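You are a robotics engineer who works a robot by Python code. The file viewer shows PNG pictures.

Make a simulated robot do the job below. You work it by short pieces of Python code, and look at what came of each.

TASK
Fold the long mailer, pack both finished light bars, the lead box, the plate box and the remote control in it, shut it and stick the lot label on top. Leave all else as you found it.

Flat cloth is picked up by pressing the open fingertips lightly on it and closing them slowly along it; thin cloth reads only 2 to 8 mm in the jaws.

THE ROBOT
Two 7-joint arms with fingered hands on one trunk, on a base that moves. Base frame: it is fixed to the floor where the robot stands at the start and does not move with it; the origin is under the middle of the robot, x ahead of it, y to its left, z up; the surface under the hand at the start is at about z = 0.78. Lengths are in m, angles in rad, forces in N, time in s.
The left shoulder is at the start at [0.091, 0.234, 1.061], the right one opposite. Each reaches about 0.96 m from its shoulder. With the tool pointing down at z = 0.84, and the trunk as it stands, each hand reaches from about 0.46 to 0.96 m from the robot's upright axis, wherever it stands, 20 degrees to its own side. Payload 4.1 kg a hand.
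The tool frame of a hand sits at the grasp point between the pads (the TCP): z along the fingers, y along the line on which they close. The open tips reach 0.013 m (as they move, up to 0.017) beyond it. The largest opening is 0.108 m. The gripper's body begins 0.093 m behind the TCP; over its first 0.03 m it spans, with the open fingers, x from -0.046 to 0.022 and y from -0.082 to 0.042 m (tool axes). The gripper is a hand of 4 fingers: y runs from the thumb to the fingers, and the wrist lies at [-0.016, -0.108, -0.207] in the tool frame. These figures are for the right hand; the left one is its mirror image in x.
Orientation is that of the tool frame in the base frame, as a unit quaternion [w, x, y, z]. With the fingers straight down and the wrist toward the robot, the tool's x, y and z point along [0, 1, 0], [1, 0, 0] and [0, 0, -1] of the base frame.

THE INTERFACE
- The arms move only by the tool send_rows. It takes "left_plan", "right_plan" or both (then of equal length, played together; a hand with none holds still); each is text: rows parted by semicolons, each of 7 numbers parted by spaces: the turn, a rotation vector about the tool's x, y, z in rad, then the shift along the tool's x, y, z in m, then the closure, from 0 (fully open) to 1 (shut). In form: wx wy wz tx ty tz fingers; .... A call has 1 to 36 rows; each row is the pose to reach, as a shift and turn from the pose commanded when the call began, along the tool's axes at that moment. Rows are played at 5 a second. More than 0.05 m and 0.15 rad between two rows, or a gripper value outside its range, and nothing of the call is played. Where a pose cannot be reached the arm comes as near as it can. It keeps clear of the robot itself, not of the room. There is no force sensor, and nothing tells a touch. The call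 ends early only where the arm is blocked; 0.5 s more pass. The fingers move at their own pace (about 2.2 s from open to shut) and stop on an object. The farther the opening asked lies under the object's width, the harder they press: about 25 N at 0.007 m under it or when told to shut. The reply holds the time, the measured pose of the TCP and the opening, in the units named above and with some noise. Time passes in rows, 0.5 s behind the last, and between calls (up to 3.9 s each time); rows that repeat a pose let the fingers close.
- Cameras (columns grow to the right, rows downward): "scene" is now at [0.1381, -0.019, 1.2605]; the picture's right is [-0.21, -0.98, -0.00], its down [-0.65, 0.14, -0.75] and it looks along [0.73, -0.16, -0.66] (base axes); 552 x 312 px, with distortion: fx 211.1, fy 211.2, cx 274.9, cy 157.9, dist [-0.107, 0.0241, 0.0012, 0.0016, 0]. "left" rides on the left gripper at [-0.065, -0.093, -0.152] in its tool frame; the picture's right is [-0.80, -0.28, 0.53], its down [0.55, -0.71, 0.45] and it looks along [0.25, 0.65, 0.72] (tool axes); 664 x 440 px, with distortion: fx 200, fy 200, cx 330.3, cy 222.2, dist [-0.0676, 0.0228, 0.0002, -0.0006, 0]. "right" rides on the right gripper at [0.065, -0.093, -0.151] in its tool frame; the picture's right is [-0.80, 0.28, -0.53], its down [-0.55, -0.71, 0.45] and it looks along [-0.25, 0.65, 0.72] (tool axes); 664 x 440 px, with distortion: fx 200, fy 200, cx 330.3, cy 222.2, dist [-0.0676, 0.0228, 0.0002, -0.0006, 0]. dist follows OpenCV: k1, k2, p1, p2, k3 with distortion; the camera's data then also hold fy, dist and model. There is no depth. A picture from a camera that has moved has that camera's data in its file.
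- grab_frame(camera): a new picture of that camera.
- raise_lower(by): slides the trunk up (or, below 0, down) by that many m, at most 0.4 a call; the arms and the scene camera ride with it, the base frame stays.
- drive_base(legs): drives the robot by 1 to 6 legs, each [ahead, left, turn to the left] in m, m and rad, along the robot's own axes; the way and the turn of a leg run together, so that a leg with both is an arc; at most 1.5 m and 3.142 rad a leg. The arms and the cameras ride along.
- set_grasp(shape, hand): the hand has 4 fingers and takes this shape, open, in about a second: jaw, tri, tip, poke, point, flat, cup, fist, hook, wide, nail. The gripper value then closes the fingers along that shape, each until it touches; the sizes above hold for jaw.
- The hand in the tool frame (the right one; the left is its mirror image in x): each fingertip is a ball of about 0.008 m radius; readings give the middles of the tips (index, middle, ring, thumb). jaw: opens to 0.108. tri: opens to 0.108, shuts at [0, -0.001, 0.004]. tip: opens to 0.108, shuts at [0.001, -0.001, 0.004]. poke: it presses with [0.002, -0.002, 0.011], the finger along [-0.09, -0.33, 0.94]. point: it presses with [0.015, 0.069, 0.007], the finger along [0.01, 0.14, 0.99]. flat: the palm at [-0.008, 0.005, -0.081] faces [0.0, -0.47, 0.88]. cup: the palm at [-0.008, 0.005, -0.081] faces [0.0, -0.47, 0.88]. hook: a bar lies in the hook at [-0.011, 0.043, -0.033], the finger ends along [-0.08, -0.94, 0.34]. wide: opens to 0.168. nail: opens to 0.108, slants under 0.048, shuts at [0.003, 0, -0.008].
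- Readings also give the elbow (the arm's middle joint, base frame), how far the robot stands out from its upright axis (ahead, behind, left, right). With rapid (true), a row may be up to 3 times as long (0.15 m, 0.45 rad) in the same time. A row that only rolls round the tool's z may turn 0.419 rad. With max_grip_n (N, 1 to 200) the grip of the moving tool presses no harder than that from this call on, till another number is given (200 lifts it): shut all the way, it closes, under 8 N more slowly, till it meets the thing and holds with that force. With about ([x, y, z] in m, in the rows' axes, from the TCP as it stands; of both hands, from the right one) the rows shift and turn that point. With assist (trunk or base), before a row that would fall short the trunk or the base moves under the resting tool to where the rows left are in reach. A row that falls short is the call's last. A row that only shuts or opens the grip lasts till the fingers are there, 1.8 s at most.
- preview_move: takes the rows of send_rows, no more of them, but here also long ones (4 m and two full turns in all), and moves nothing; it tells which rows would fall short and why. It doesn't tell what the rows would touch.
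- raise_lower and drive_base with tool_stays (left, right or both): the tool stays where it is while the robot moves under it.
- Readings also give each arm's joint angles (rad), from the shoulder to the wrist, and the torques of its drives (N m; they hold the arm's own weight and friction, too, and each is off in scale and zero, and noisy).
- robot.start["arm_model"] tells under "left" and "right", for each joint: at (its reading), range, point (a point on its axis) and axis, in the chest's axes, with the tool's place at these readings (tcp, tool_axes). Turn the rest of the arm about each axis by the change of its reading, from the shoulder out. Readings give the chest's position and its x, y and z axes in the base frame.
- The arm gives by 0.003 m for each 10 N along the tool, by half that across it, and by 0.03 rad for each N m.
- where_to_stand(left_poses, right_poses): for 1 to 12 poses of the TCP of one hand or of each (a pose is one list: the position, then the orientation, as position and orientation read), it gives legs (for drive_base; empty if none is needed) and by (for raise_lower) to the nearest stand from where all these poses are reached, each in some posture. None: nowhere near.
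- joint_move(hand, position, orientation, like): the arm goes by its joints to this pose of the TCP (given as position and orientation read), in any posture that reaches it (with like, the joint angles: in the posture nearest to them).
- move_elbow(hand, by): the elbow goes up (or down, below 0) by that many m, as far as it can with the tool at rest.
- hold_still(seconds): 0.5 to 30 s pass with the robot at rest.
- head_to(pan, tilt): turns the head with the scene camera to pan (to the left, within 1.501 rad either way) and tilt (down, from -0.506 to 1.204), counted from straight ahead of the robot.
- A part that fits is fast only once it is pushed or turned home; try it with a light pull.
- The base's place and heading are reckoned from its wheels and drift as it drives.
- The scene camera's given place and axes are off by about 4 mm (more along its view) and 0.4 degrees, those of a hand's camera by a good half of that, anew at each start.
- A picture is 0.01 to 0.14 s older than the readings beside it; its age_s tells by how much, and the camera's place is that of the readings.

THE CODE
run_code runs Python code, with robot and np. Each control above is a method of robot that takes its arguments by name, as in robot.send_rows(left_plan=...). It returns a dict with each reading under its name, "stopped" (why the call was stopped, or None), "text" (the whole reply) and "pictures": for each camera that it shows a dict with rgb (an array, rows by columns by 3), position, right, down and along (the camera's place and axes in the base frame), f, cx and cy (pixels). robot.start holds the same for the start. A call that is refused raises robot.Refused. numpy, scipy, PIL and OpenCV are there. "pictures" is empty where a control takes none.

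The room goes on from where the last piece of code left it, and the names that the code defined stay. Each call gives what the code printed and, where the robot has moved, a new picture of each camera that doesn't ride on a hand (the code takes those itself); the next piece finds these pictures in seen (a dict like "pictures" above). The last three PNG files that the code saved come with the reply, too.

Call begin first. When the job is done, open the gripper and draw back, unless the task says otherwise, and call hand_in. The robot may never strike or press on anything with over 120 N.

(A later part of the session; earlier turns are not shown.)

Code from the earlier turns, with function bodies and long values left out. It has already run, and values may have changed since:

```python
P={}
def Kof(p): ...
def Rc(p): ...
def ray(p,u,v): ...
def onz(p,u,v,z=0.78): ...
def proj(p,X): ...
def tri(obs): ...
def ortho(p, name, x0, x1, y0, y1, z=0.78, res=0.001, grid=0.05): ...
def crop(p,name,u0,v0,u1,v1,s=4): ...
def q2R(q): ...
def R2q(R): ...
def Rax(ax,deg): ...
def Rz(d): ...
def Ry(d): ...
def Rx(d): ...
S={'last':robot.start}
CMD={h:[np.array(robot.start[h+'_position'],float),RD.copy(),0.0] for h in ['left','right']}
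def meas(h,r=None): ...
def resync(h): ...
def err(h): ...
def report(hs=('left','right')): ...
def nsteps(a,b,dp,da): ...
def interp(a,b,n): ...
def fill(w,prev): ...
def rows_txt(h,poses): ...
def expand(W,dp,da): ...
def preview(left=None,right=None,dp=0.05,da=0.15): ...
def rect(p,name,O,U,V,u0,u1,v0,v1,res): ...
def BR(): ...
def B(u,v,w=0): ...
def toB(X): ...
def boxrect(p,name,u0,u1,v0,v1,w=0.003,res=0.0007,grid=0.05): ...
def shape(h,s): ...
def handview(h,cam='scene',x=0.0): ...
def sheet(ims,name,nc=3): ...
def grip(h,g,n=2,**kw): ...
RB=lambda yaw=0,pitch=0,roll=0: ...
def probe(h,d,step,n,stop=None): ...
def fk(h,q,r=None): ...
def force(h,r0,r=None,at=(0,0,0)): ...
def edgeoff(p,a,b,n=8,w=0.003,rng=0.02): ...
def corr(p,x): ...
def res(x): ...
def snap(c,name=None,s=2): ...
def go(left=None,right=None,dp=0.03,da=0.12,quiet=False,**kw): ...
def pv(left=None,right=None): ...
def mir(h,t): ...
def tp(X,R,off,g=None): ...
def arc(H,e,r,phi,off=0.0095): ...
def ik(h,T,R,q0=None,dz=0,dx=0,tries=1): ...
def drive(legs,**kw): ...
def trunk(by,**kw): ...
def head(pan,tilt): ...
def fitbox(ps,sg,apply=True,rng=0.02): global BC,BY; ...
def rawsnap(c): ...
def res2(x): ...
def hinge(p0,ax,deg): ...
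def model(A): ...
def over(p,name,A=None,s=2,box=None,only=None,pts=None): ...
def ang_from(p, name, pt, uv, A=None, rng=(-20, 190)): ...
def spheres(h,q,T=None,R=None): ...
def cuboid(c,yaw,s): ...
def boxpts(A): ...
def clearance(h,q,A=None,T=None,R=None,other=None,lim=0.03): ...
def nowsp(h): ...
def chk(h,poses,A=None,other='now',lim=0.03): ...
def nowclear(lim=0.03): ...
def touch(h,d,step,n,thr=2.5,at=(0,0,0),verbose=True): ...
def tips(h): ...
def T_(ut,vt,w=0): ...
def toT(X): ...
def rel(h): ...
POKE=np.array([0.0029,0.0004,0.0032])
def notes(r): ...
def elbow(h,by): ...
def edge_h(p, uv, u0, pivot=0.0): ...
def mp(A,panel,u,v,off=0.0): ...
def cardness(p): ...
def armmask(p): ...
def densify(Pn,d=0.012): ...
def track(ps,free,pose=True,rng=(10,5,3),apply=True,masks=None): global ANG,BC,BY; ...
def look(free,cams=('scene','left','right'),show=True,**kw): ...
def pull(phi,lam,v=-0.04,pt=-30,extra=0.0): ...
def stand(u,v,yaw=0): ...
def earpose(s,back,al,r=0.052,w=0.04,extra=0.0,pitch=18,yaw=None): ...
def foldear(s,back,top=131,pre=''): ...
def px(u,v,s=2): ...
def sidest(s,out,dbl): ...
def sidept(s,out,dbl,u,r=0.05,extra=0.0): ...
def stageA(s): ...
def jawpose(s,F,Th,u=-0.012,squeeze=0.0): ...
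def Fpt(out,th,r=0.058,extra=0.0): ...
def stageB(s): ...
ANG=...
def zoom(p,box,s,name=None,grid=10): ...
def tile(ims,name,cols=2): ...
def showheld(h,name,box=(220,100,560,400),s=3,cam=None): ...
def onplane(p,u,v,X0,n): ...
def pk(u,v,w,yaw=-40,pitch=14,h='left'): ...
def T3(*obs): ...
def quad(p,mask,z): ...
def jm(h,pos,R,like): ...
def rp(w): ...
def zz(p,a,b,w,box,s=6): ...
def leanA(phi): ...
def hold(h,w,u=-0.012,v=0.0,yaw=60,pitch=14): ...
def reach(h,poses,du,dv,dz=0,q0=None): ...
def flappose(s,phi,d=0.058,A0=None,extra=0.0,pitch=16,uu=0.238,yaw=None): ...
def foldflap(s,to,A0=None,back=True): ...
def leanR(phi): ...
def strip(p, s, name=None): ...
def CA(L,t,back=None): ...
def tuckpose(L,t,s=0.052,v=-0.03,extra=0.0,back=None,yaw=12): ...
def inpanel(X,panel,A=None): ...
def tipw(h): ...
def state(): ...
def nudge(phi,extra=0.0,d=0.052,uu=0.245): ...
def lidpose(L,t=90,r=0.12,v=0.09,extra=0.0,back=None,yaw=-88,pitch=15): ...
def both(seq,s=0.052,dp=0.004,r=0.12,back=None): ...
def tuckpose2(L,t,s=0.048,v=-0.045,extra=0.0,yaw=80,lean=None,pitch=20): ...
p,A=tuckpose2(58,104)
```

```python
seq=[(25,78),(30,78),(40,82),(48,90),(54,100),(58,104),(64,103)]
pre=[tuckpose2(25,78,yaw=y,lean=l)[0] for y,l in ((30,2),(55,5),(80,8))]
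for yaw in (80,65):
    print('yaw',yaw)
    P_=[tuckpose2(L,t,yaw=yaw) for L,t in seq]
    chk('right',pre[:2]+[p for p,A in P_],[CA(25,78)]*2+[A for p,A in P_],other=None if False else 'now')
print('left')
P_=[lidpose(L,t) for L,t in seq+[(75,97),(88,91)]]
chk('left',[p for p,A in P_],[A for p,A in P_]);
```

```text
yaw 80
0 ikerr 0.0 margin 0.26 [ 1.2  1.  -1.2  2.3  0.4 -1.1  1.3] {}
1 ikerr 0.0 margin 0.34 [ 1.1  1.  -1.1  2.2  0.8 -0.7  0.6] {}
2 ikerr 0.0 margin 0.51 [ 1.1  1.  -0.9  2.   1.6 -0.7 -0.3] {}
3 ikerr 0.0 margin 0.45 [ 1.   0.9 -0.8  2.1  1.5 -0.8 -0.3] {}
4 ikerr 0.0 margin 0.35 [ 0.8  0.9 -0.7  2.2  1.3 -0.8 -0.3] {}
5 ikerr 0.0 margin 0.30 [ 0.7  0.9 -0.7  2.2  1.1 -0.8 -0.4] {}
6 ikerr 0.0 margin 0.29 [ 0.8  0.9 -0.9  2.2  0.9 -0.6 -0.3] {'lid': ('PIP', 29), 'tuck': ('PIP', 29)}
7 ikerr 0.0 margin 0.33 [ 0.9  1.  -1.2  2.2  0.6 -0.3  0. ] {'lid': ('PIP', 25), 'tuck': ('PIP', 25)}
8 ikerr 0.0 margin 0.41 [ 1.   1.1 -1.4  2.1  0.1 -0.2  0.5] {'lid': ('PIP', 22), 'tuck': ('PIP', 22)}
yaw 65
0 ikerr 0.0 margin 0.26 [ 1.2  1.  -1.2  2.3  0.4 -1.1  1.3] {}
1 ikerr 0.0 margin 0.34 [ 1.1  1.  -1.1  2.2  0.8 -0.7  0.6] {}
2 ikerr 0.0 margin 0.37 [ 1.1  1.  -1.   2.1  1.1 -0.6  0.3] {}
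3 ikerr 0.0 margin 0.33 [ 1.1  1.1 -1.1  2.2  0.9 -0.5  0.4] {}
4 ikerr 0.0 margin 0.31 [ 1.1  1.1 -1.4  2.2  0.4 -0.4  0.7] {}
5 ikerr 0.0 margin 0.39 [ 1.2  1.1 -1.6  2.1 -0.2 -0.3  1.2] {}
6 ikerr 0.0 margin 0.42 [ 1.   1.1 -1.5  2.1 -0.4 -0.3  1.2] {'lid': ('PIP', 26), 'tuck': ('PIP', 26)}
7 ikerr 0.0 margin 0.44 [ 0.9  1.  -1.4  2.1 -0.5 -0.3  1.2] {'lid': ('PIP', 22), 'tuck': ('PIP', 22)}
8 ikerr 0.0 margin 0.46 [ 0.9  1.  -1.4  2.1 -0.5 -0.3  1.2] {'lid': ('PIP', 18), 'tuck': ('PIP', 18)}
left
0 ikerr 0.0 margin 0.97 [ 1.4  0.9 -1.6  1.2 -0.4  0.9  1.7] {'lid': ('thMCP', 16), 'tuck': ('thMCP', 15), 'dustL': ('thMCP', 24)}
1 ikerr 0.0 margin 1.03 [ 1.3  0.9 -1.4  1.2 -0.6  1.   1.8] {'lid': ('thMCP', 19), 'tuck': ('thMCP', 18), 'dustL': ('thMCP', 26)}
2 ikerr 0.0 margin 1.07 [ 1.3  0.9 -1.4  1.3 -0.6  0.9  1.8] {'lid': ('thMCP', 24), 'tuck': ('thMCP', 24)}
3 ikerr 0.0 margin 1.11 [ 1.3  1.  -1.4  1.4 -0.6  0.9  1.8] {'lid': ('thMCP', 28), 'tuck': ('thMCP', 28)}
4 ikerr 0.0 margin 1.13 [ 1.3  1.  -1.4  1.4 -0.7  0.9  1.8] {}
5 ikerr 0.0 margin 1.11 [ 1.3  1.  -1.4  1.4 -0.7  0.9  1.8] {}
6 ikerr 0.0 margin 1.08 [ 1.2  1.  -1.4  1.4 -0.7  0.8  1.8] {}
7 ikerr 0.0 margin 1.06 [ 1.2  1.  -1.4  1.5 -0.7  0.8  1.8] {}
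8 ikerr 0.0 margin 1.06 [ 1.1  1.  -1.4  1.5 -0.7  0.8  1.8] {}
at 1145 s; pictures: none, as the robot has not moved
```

```python
pre=[tuckpose2(24,77,s=s,v=v,yaw=y,lean=l,extra=e)[0] for y,l,s,v,e in ((20,2,0.046,-0.033,0.002),(45,5,0.046,-0.04,0.002),(80,8,0.048,-0.045,0.001))]
go(right=pre+pre[-1:],dp=0.005,da=0.06)
def state2():
    state()
    for h in ['left','right']:
        T,R=meas(h); print(h,'tip in tool',np.round(np.array(S['last'][h+'_fingertips'][0])*1000,1),'tip box',np.round(tips(h)[0]*1000,1))
    x=inpanel(tipw('left'),'lid'); print('lid finger r %.1f off %.1f'%((x[0]-0.16)*1000,(x[2]-0.0015)*1000))
ps=look(['lid','tuck']); state2()
```

```text
right pos [0.6162 0.0062 1.0084] err mm [-1.2  1.2  1.1] deg [ 0.1 -0.1 -0.3] gap 0.0001 q [ 1.56  1.1  -1.5   2.    2.   -0.35 -0.51]
track n 347 mad 0.45 d [0.4 0.1 0.1] {'lid': 24.7, 'tuck': 73.6}
L 23.7 t 73.6 s 53.9 off -8.6 tuck tip [-60.1   0.  213.4] BC [0.6578 0.0442 0.78  ] -12.54
left tip in tool [-3.6 -0.4  2.7] tip box [ 34.9  91.1 198.4]
right tip in tool [ 4.2 -7.5  0.1] tip box [-37.3 -52.3 225. ]
lid finger r 121.2 off -6.2
at 1150 s; pictures: scene, scene.png, left.png, right.png
```

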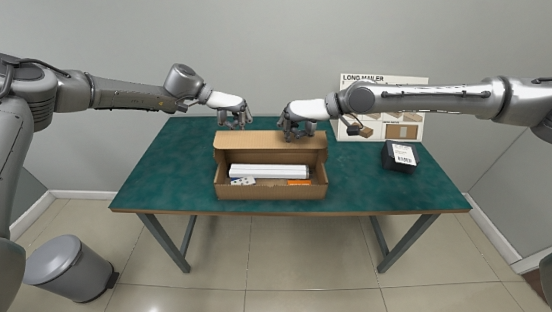

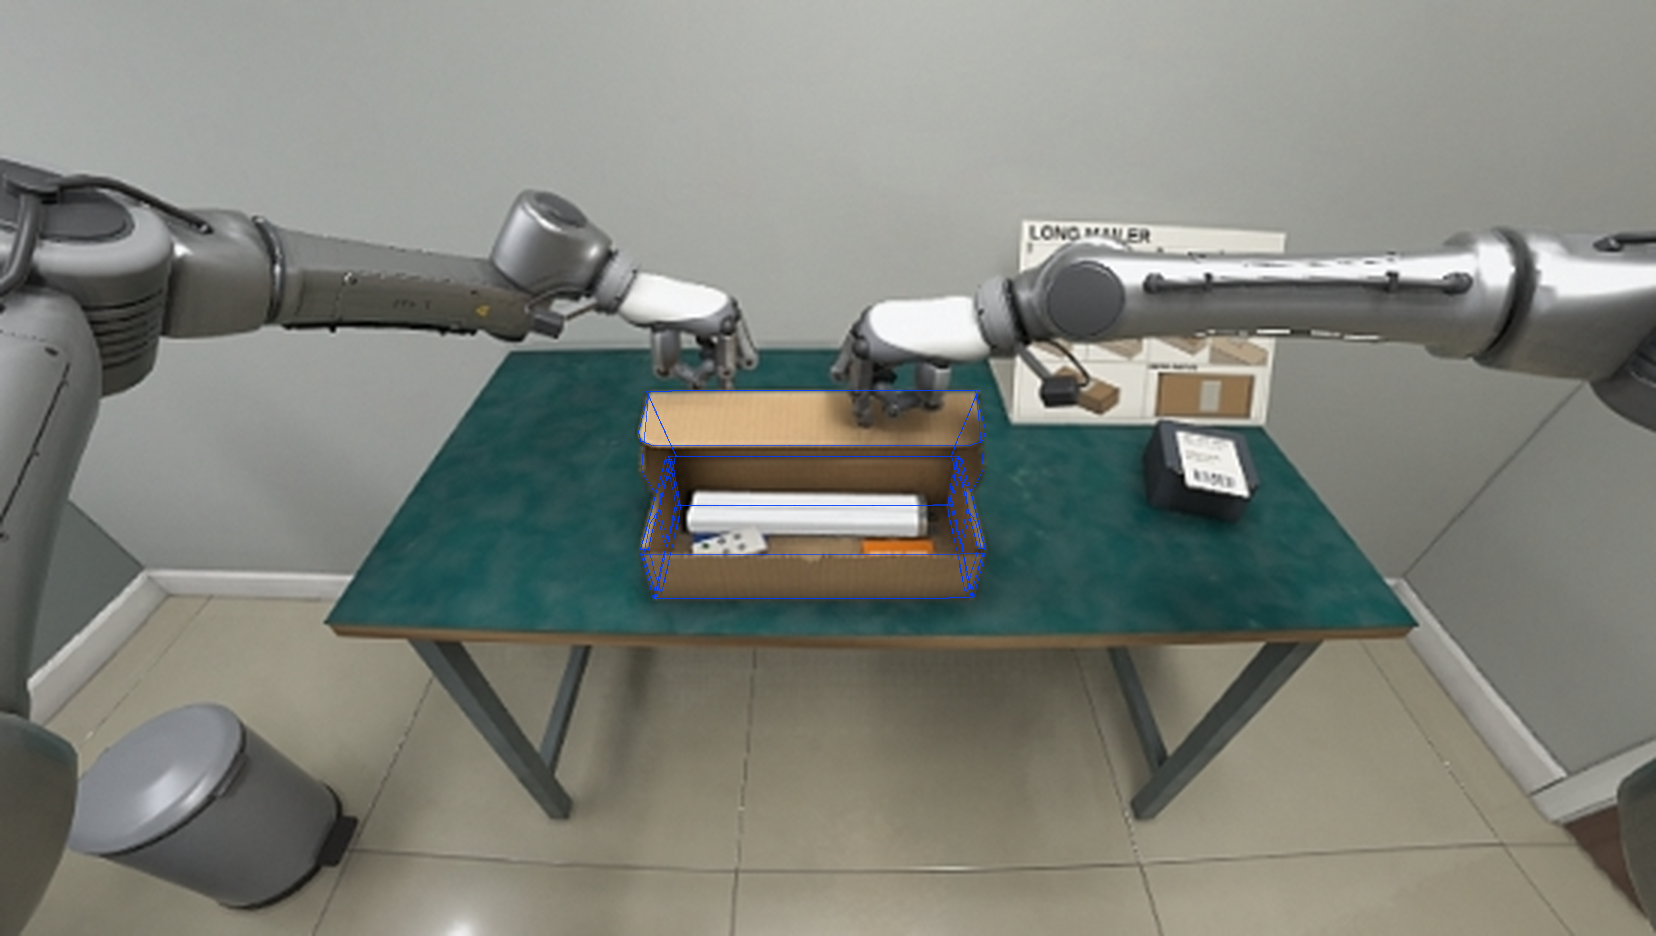

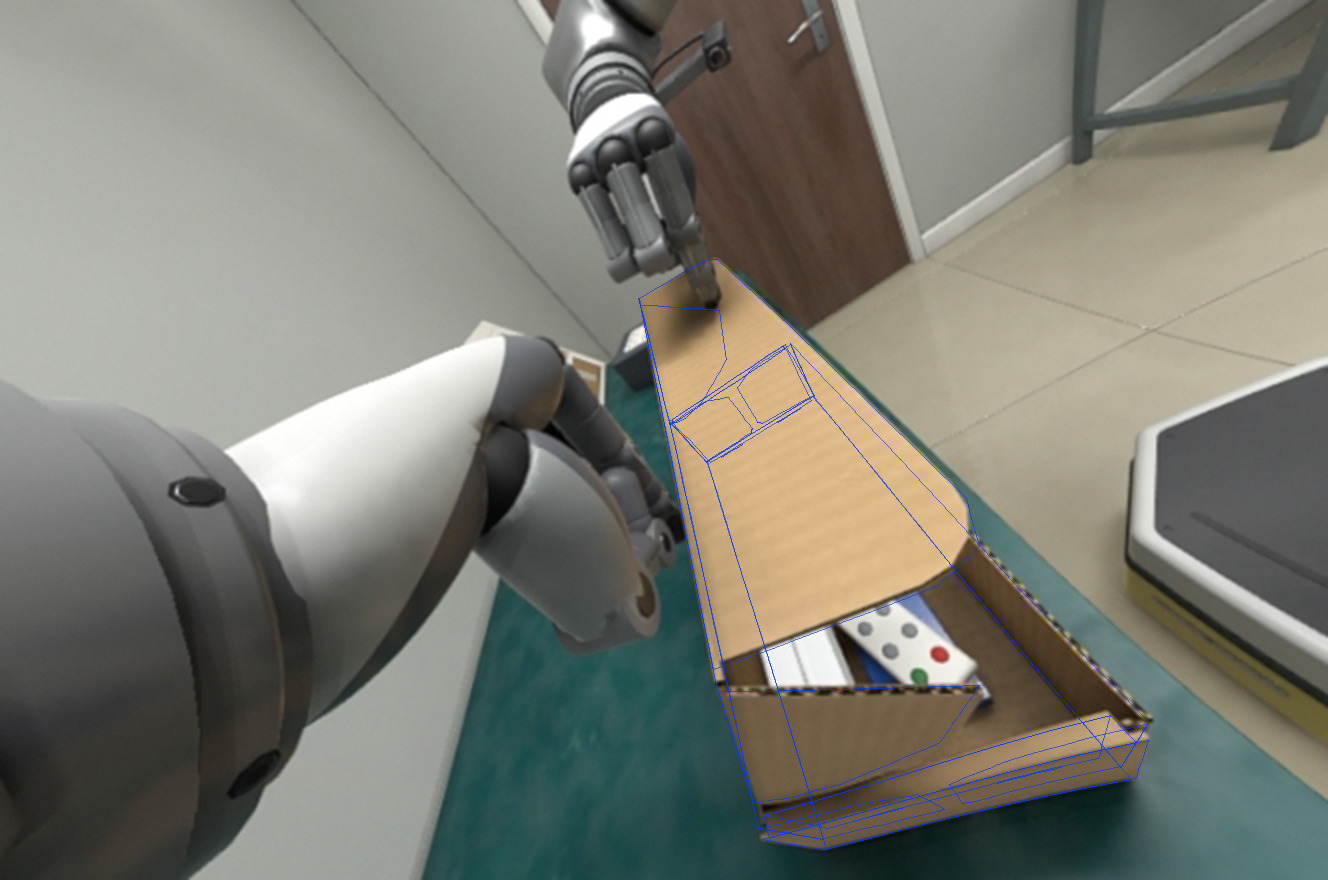

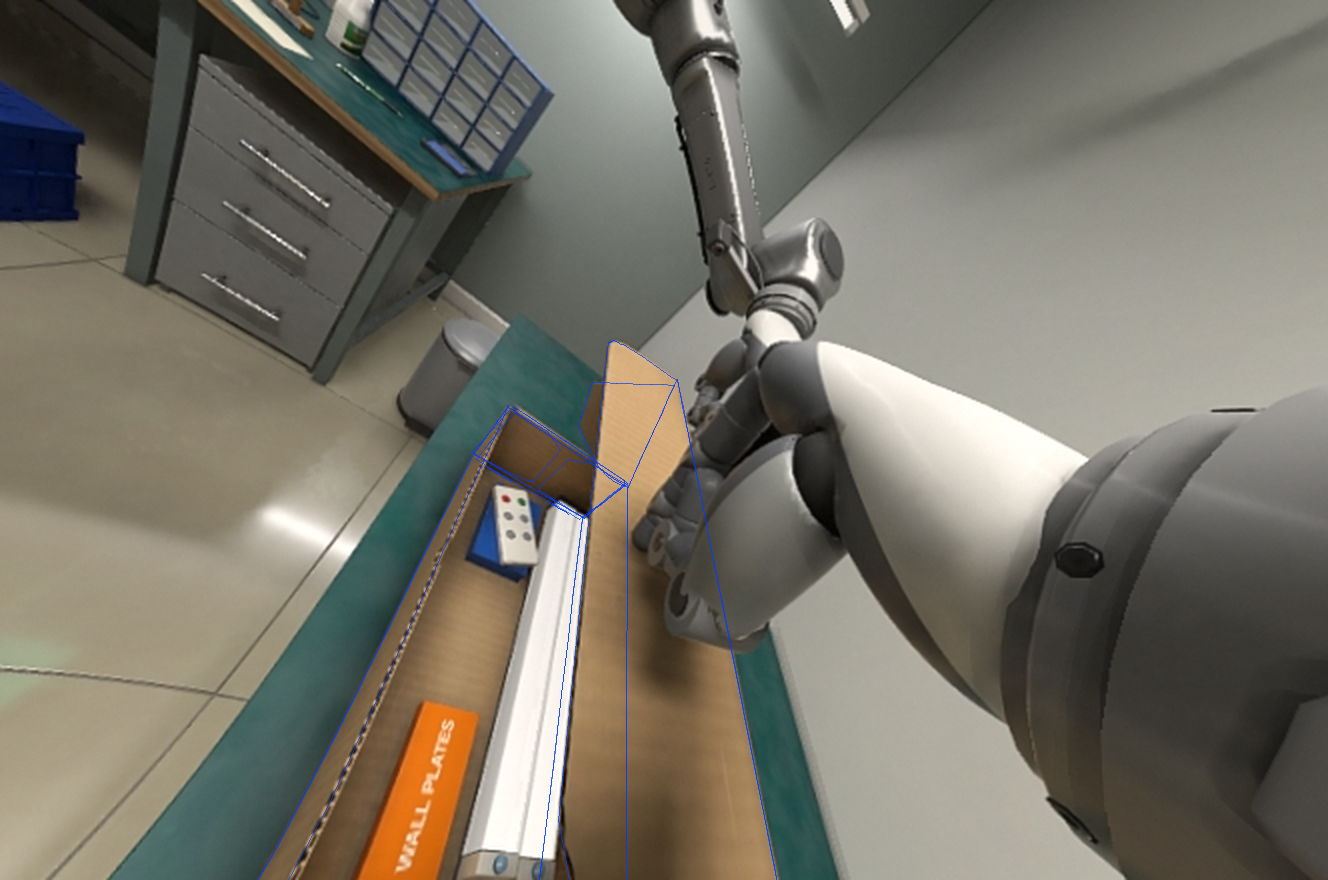

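```python
def both2(seq,s=0.048,dp=0.004,r=0.12,extra=0.0,show=False):
    l=[lidpose(L,t,r=r)[0] for L,t in seq]; rr=[tuckpose2(L,t,s=s,extra=extra)[0] for L,t in seq]
    go(left=l+l[-1:],right=rr+rr[-1:],dp=dp,da=0.05)
    ANG.update(CA(seq[-1][0]-1,seq[-1][1]-3)); ps=look(['lid','tuck'],show=show); state2()
    return ps
ps=both2([(30,79),(36,81)])
tile([zoom(ps[0],(200,110,260,205),8,None),zoom(ps[0],(290,110,350,205),8,None)],'a.png',2)
snap('left','left.png',2); snap('right','right.png',2);
```

```text
left pos [0.6931 0.1309 0.9716] err mm [-2.   1.4  1. ] deg [0.  0.1 0.2] gap 0.0 q [ 1.65  0.97 -1.98  1.4  -0.05  0.77  1.45]
right pos [0.5913 0.012  0.9786] err mm [-1.6  1.4  1.4] deg [ 0.2 -0.   0.1] gap 0.0001 q [ 1.9   1.05 -2.07  2.14  1.84  0.14 -0.39]
track n 336 mad 0.32 d [ 0.1 -0.1 -0.2] {'lid': 35.6, 'tuck': 79.8}
L 34.6 t 79.8 s 56.0 off -8.8 tuck tip [-78.8   0.  177.1] BC [0.6578 0.0441 0.78  ] -12.76
left tip in tool [-3.2 -0.2  3. ] tip box [ 12.1  91.7 188.7]
right tip in tool [ 4.3 -8.3  0.3] tip box [-62.4 -52.9 194.2]
lid finger r 122.8 off -4.6
at 1153 s; pictures: scene, a.png, left.png, right.png
```

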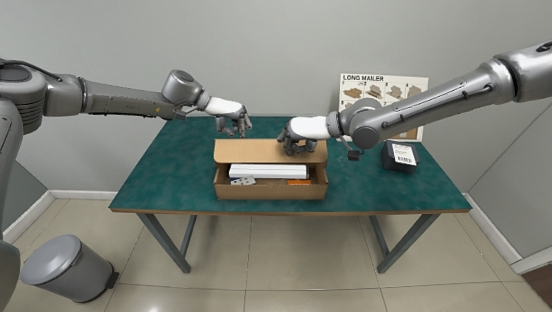

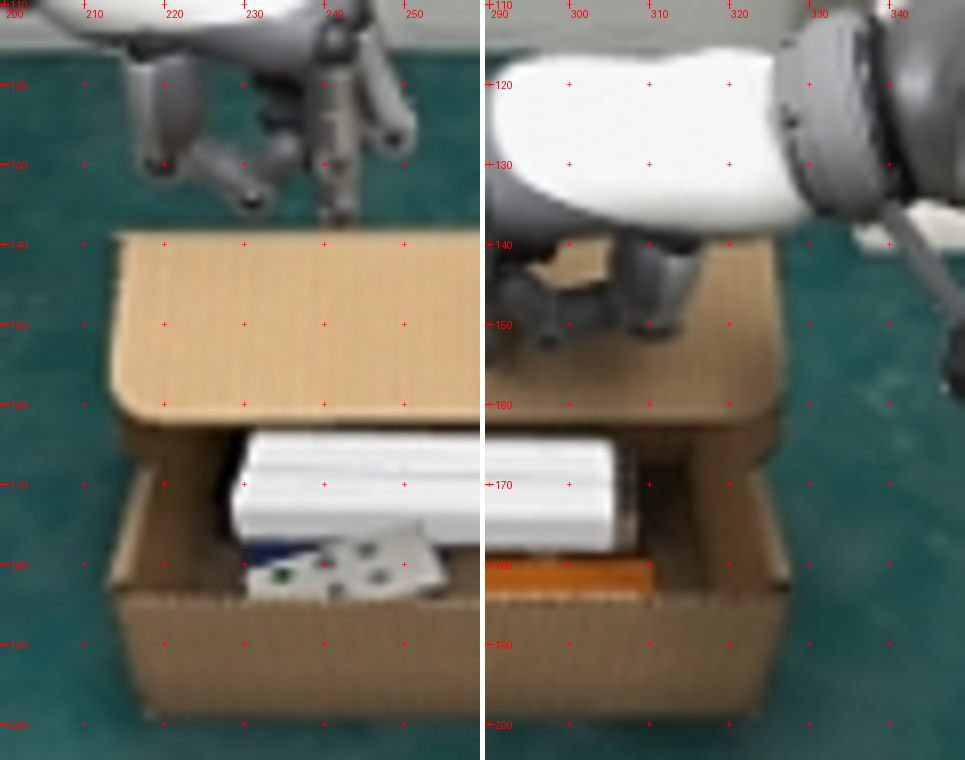

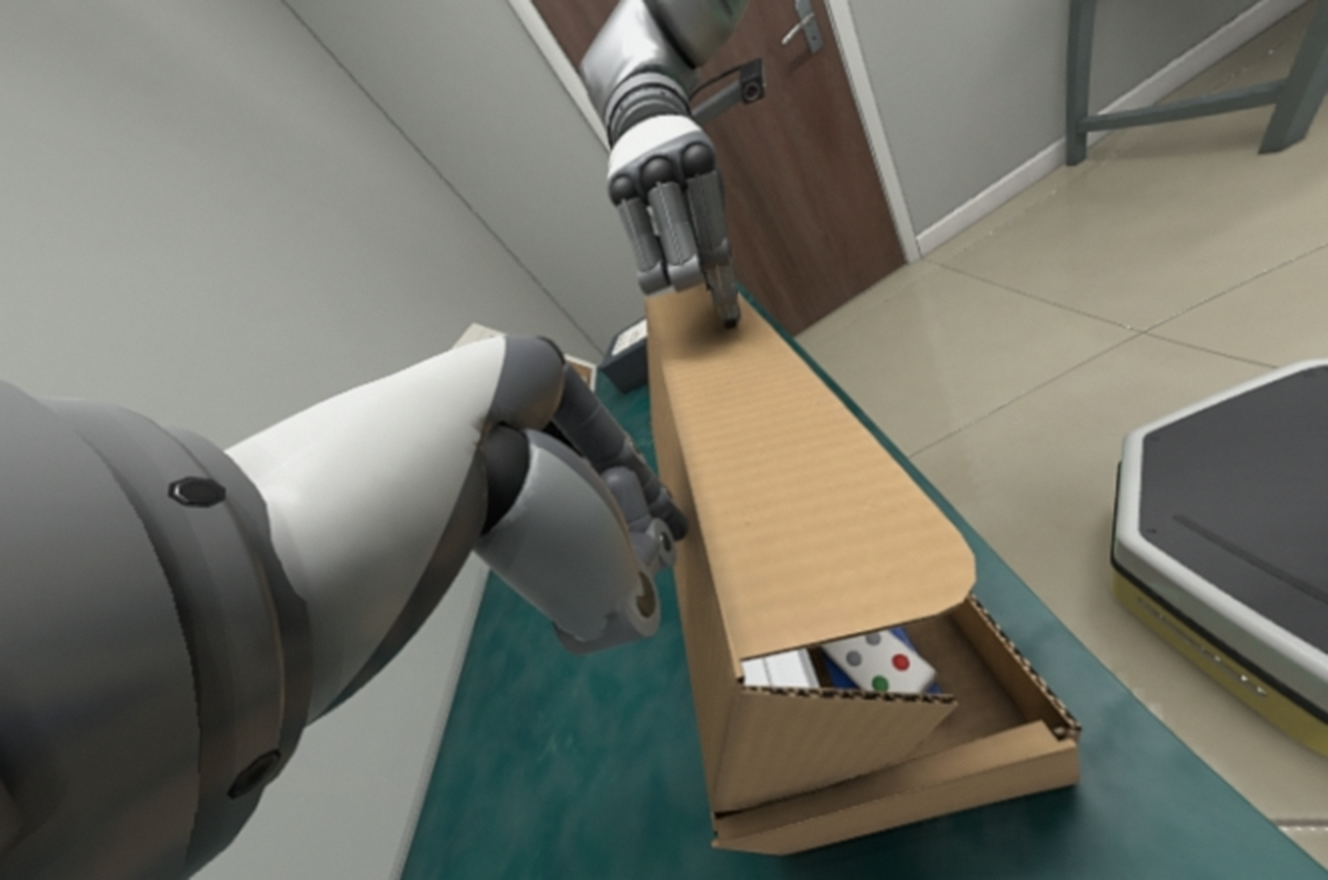

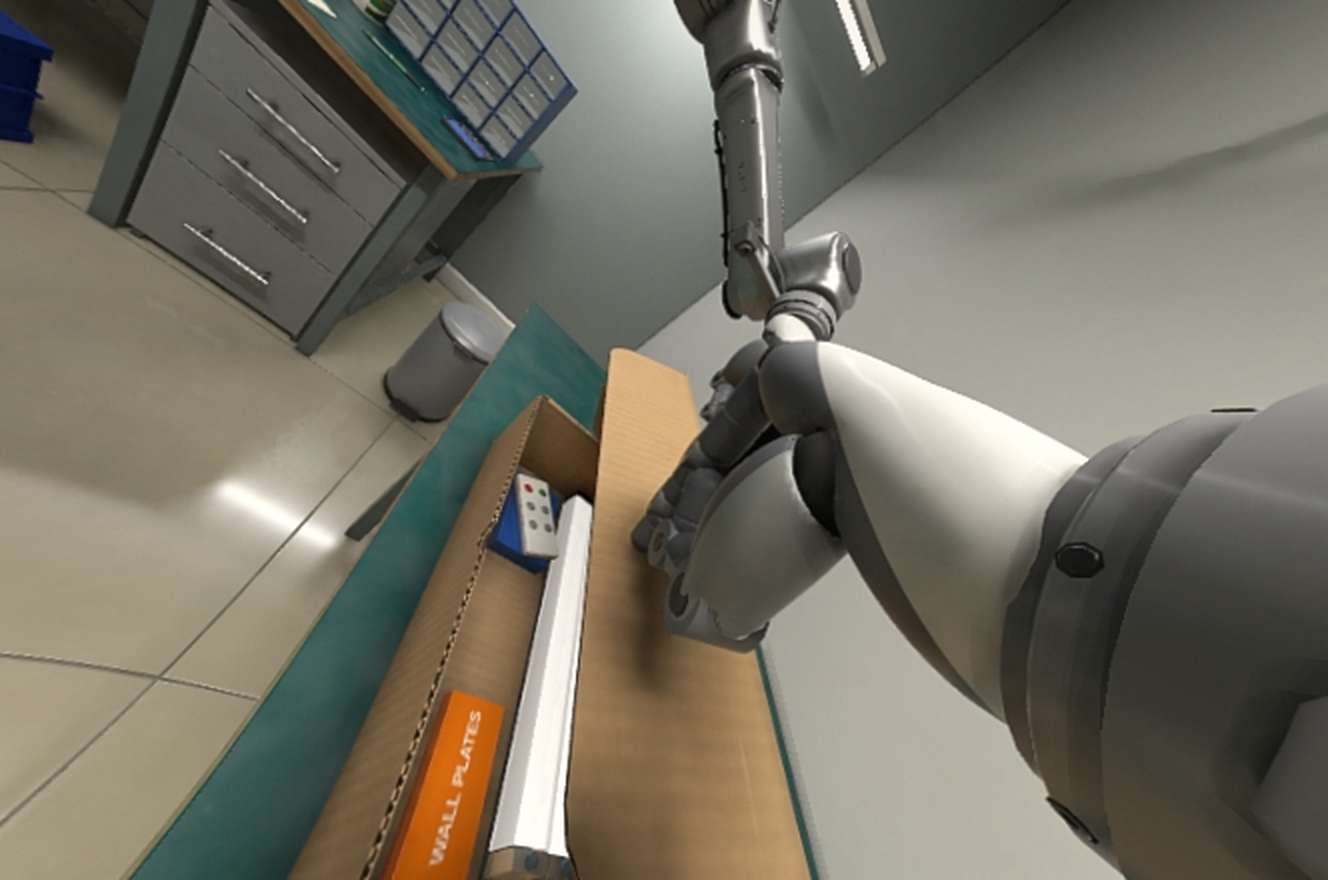

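```python
p=P['left']
a=over(p,None,s=5,box=(335,300,555,440),only=['lid','dustL','back','spL','tuck']); b=zoom(p,(335,300,555,440),5,None,grid=False)
tile([a,b],'a.png',1)
p=P['scene']; over(p,'b.png',s=8,box=(200,120,345,205),only=['dustL','dustR','spL','spR']);
```

```text
at 1153 s; pictures: a.png, b.png
```

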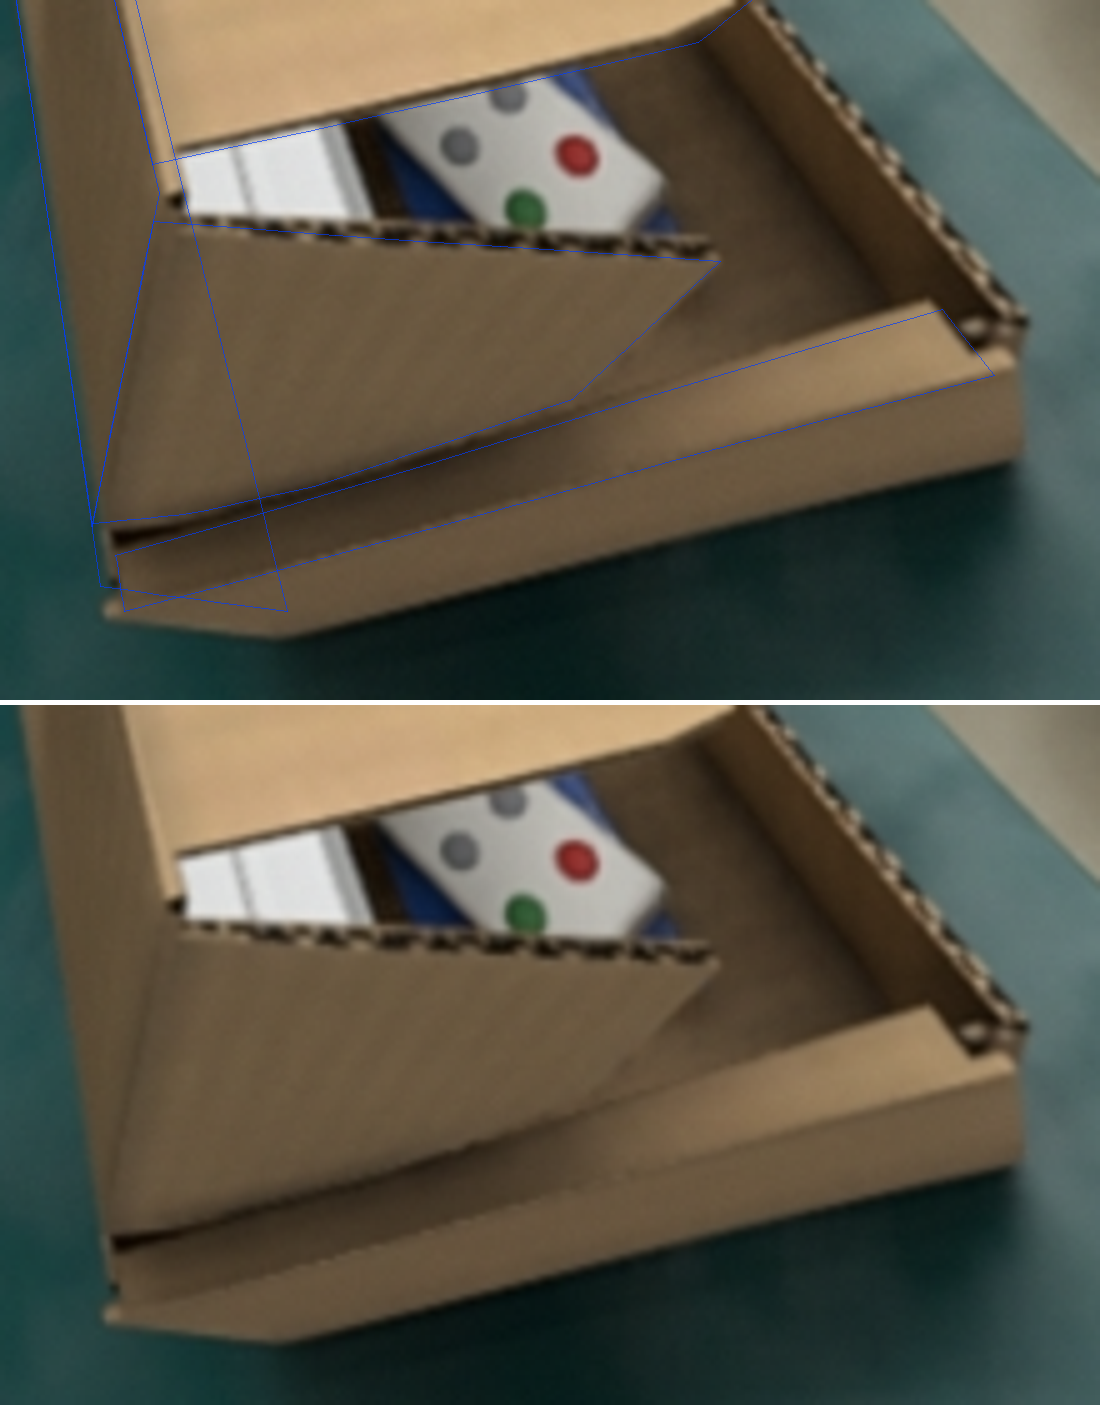

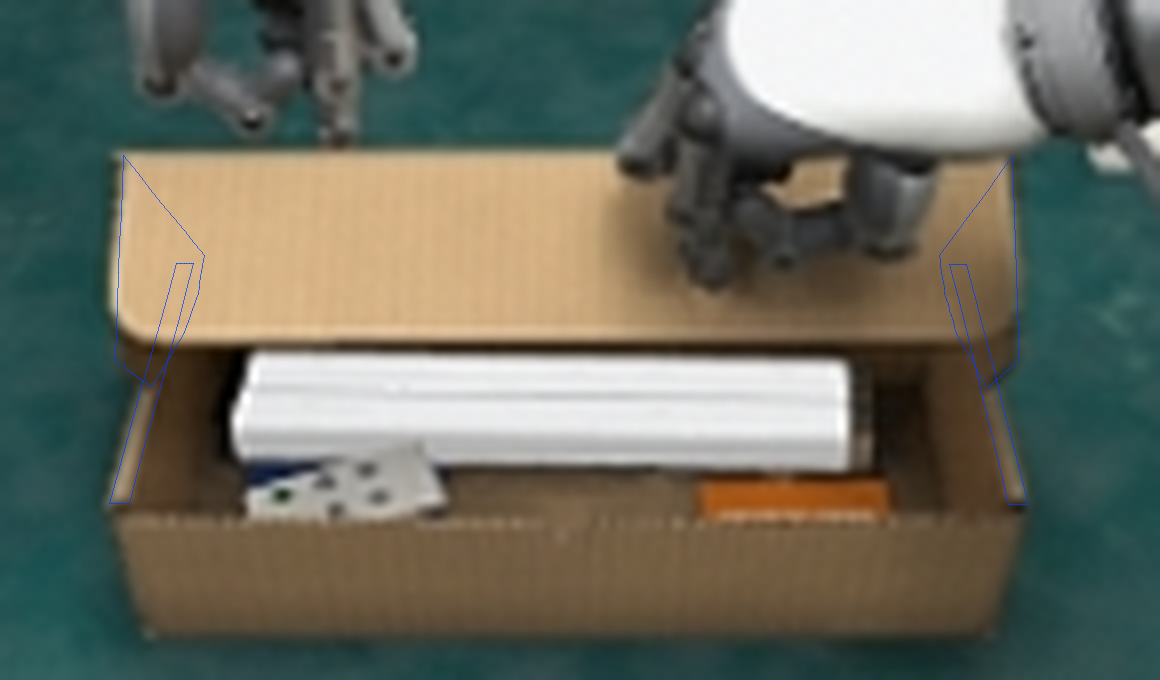

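```python
ps=both2([(39,83),(43,86)],s=0.046,dp=0.003)
def flaps(ps):
    a=zoom(ps[1],(335,300,555,440),5,None,grid=False); b=zoom(ps[0],(200,125,340,205),8,None,grid=False); tile([a,b],'a.png',1)
flaps(ps); snap('right','right.png',2);
```

```text
left pos [0.6845 0.1326 0.9639] err mm [0.7 0.7 1.7] deg [0.  0.1 0.4] gap 0.0 q [ 1.63  0.99 -1.98  1.45 -0.06  0.74  1.45]
right pos [0.5824 0.0142 0.96  ] err mm [-1.5  1.5  2.6] deg [-0.2 -0.1  0. ] gap 0.0001 q [ 2.01  0.95 -2.26  2.19  2.08  0.35 -0.65]
track n 307 mad 0.53 d [-1.4  0.   0. ] {'lid': 42.0, 'tuck': 84.5}
L 41.0 t 84.5 s 53.5 off -9.1 tuck tip [-84.6  -0.  153.6] BC [0.6565 0.0445 0.78  ] -12.72
left tip in tool [-1.9  0.2  3.1] tip box [  6.   91.1 181. ]
right tip in tool [ 4.3 -8.3  0.3] tip box [-69.9 -52.7 175.3]
lid finger r 119.6 off -8.7
at 1155 s; pictures: scene, a.png, right.png
```

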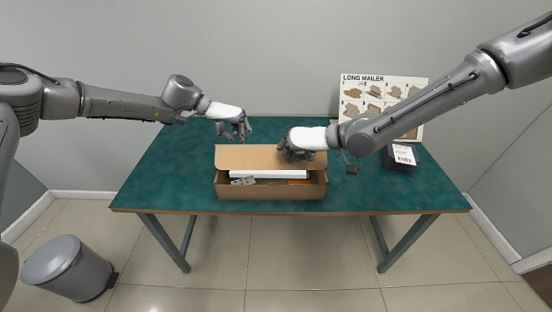

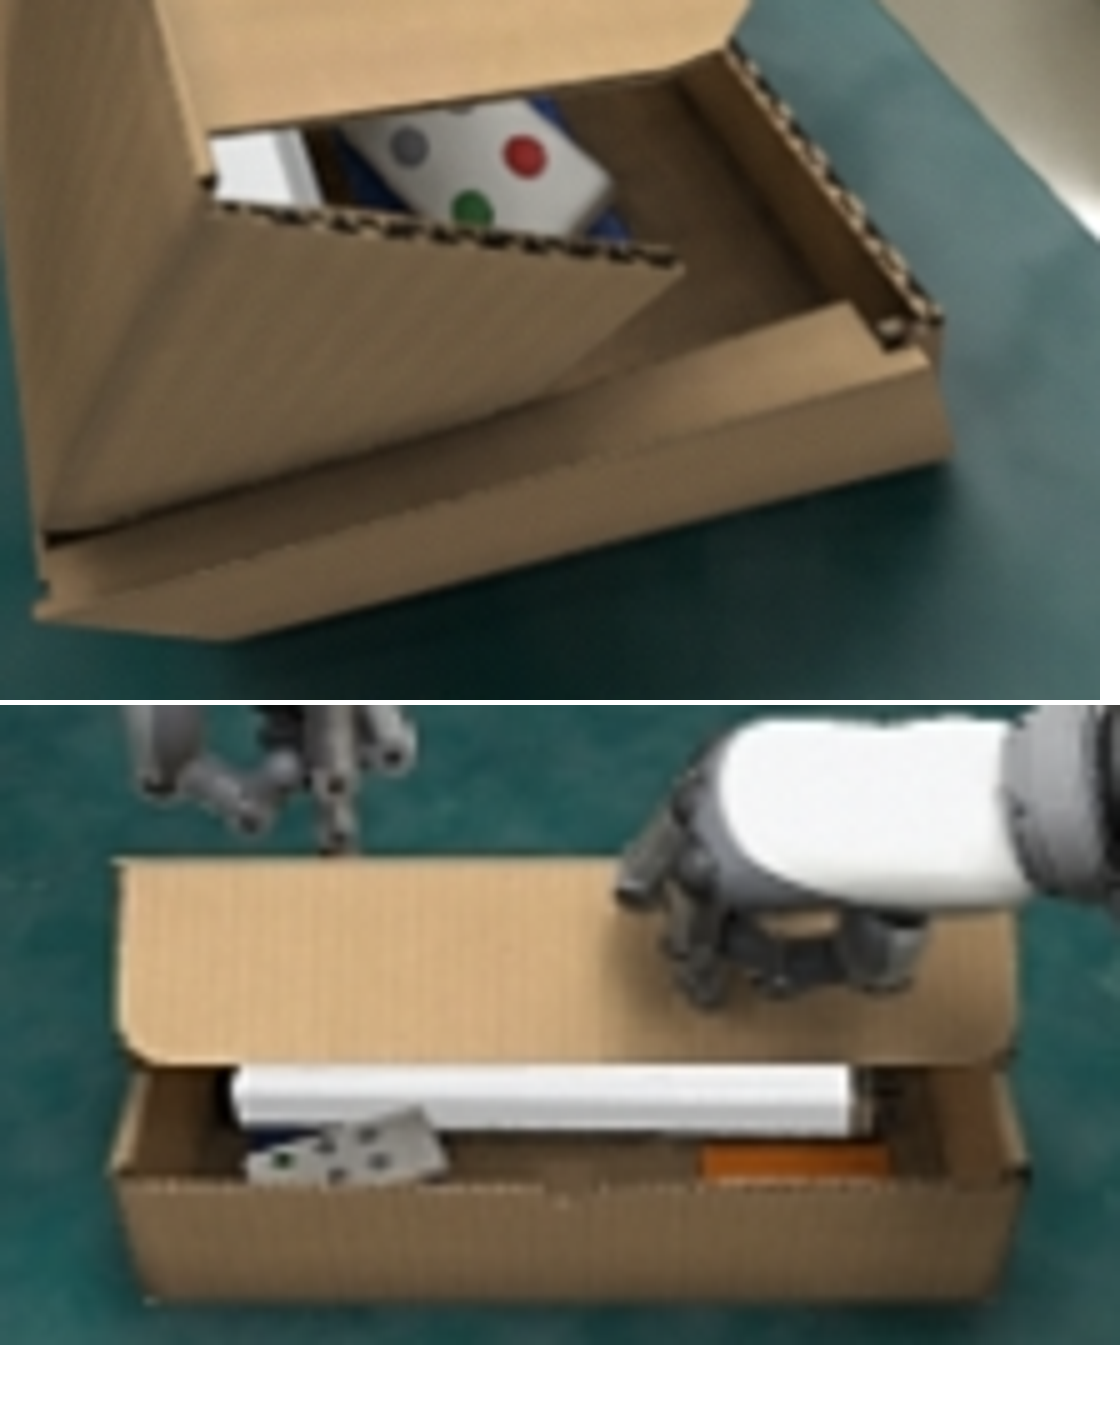

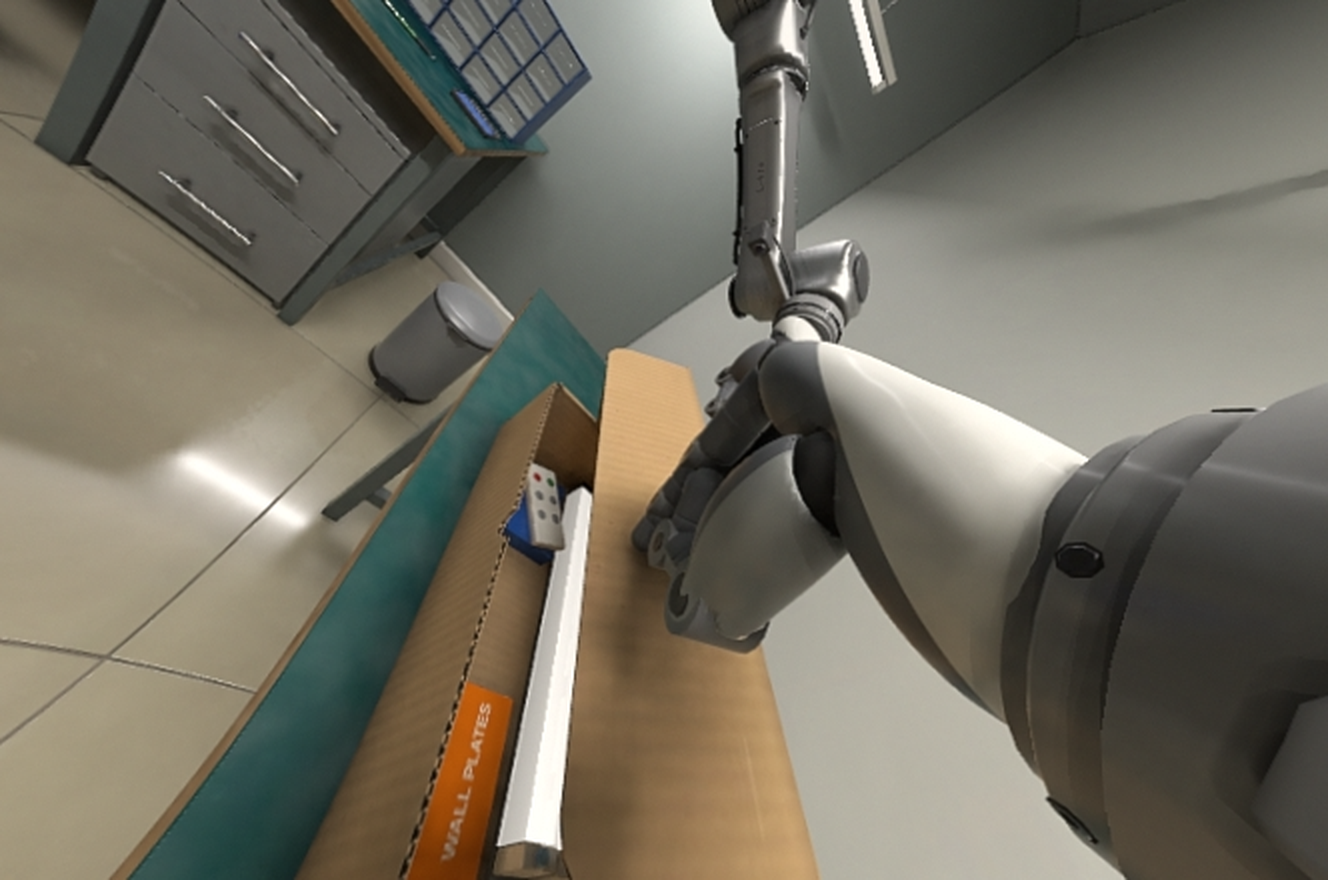

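```python
ps=both2([(46.5,90),(50,95)],s=0.045,dp=0.003)
flaps(ps); snap('right','right.png',2);
```

```text
left pos [0.6722 0.1339 0.9543] err mm [ 0.5 -0.7  1.9] deg [-0.1  0.2  0.4] gap 0.0 q [ 1.62  1.   -1.97  1.5  -0.07  0.7   1.44]
right pos [0.5737 0.0153 0.9361] err mm [-4.   1.2  1.8] deg [-0.2  0.4 -0. ] gap 0.0001 q [ 1.99  0.91 -2.29  2.22  2.23  0.48 -0.9 ]
track n 301 mad 0.46 d [ 0.8 -0.4 -0.1] {'lid': 49.5, 'tuck': 89.1}
L 48.5 t 89.1 s 53.0 off -10.3 tuck tip [-87.7  -0.  127.3] BC [0.6572 0.0438 0.78  ] -12.82
left tip in tool [-2.8 -0.6  3.1] tip box [ -8.1  90.8 171.2]
right tip in tool [ 3.6 -5.9 -0.3] tip box [-78.5 -51.3 152.7]
lid finger r 121.6 off -7.6
at 1158 s; pictures: scene, a.png, right.png
```

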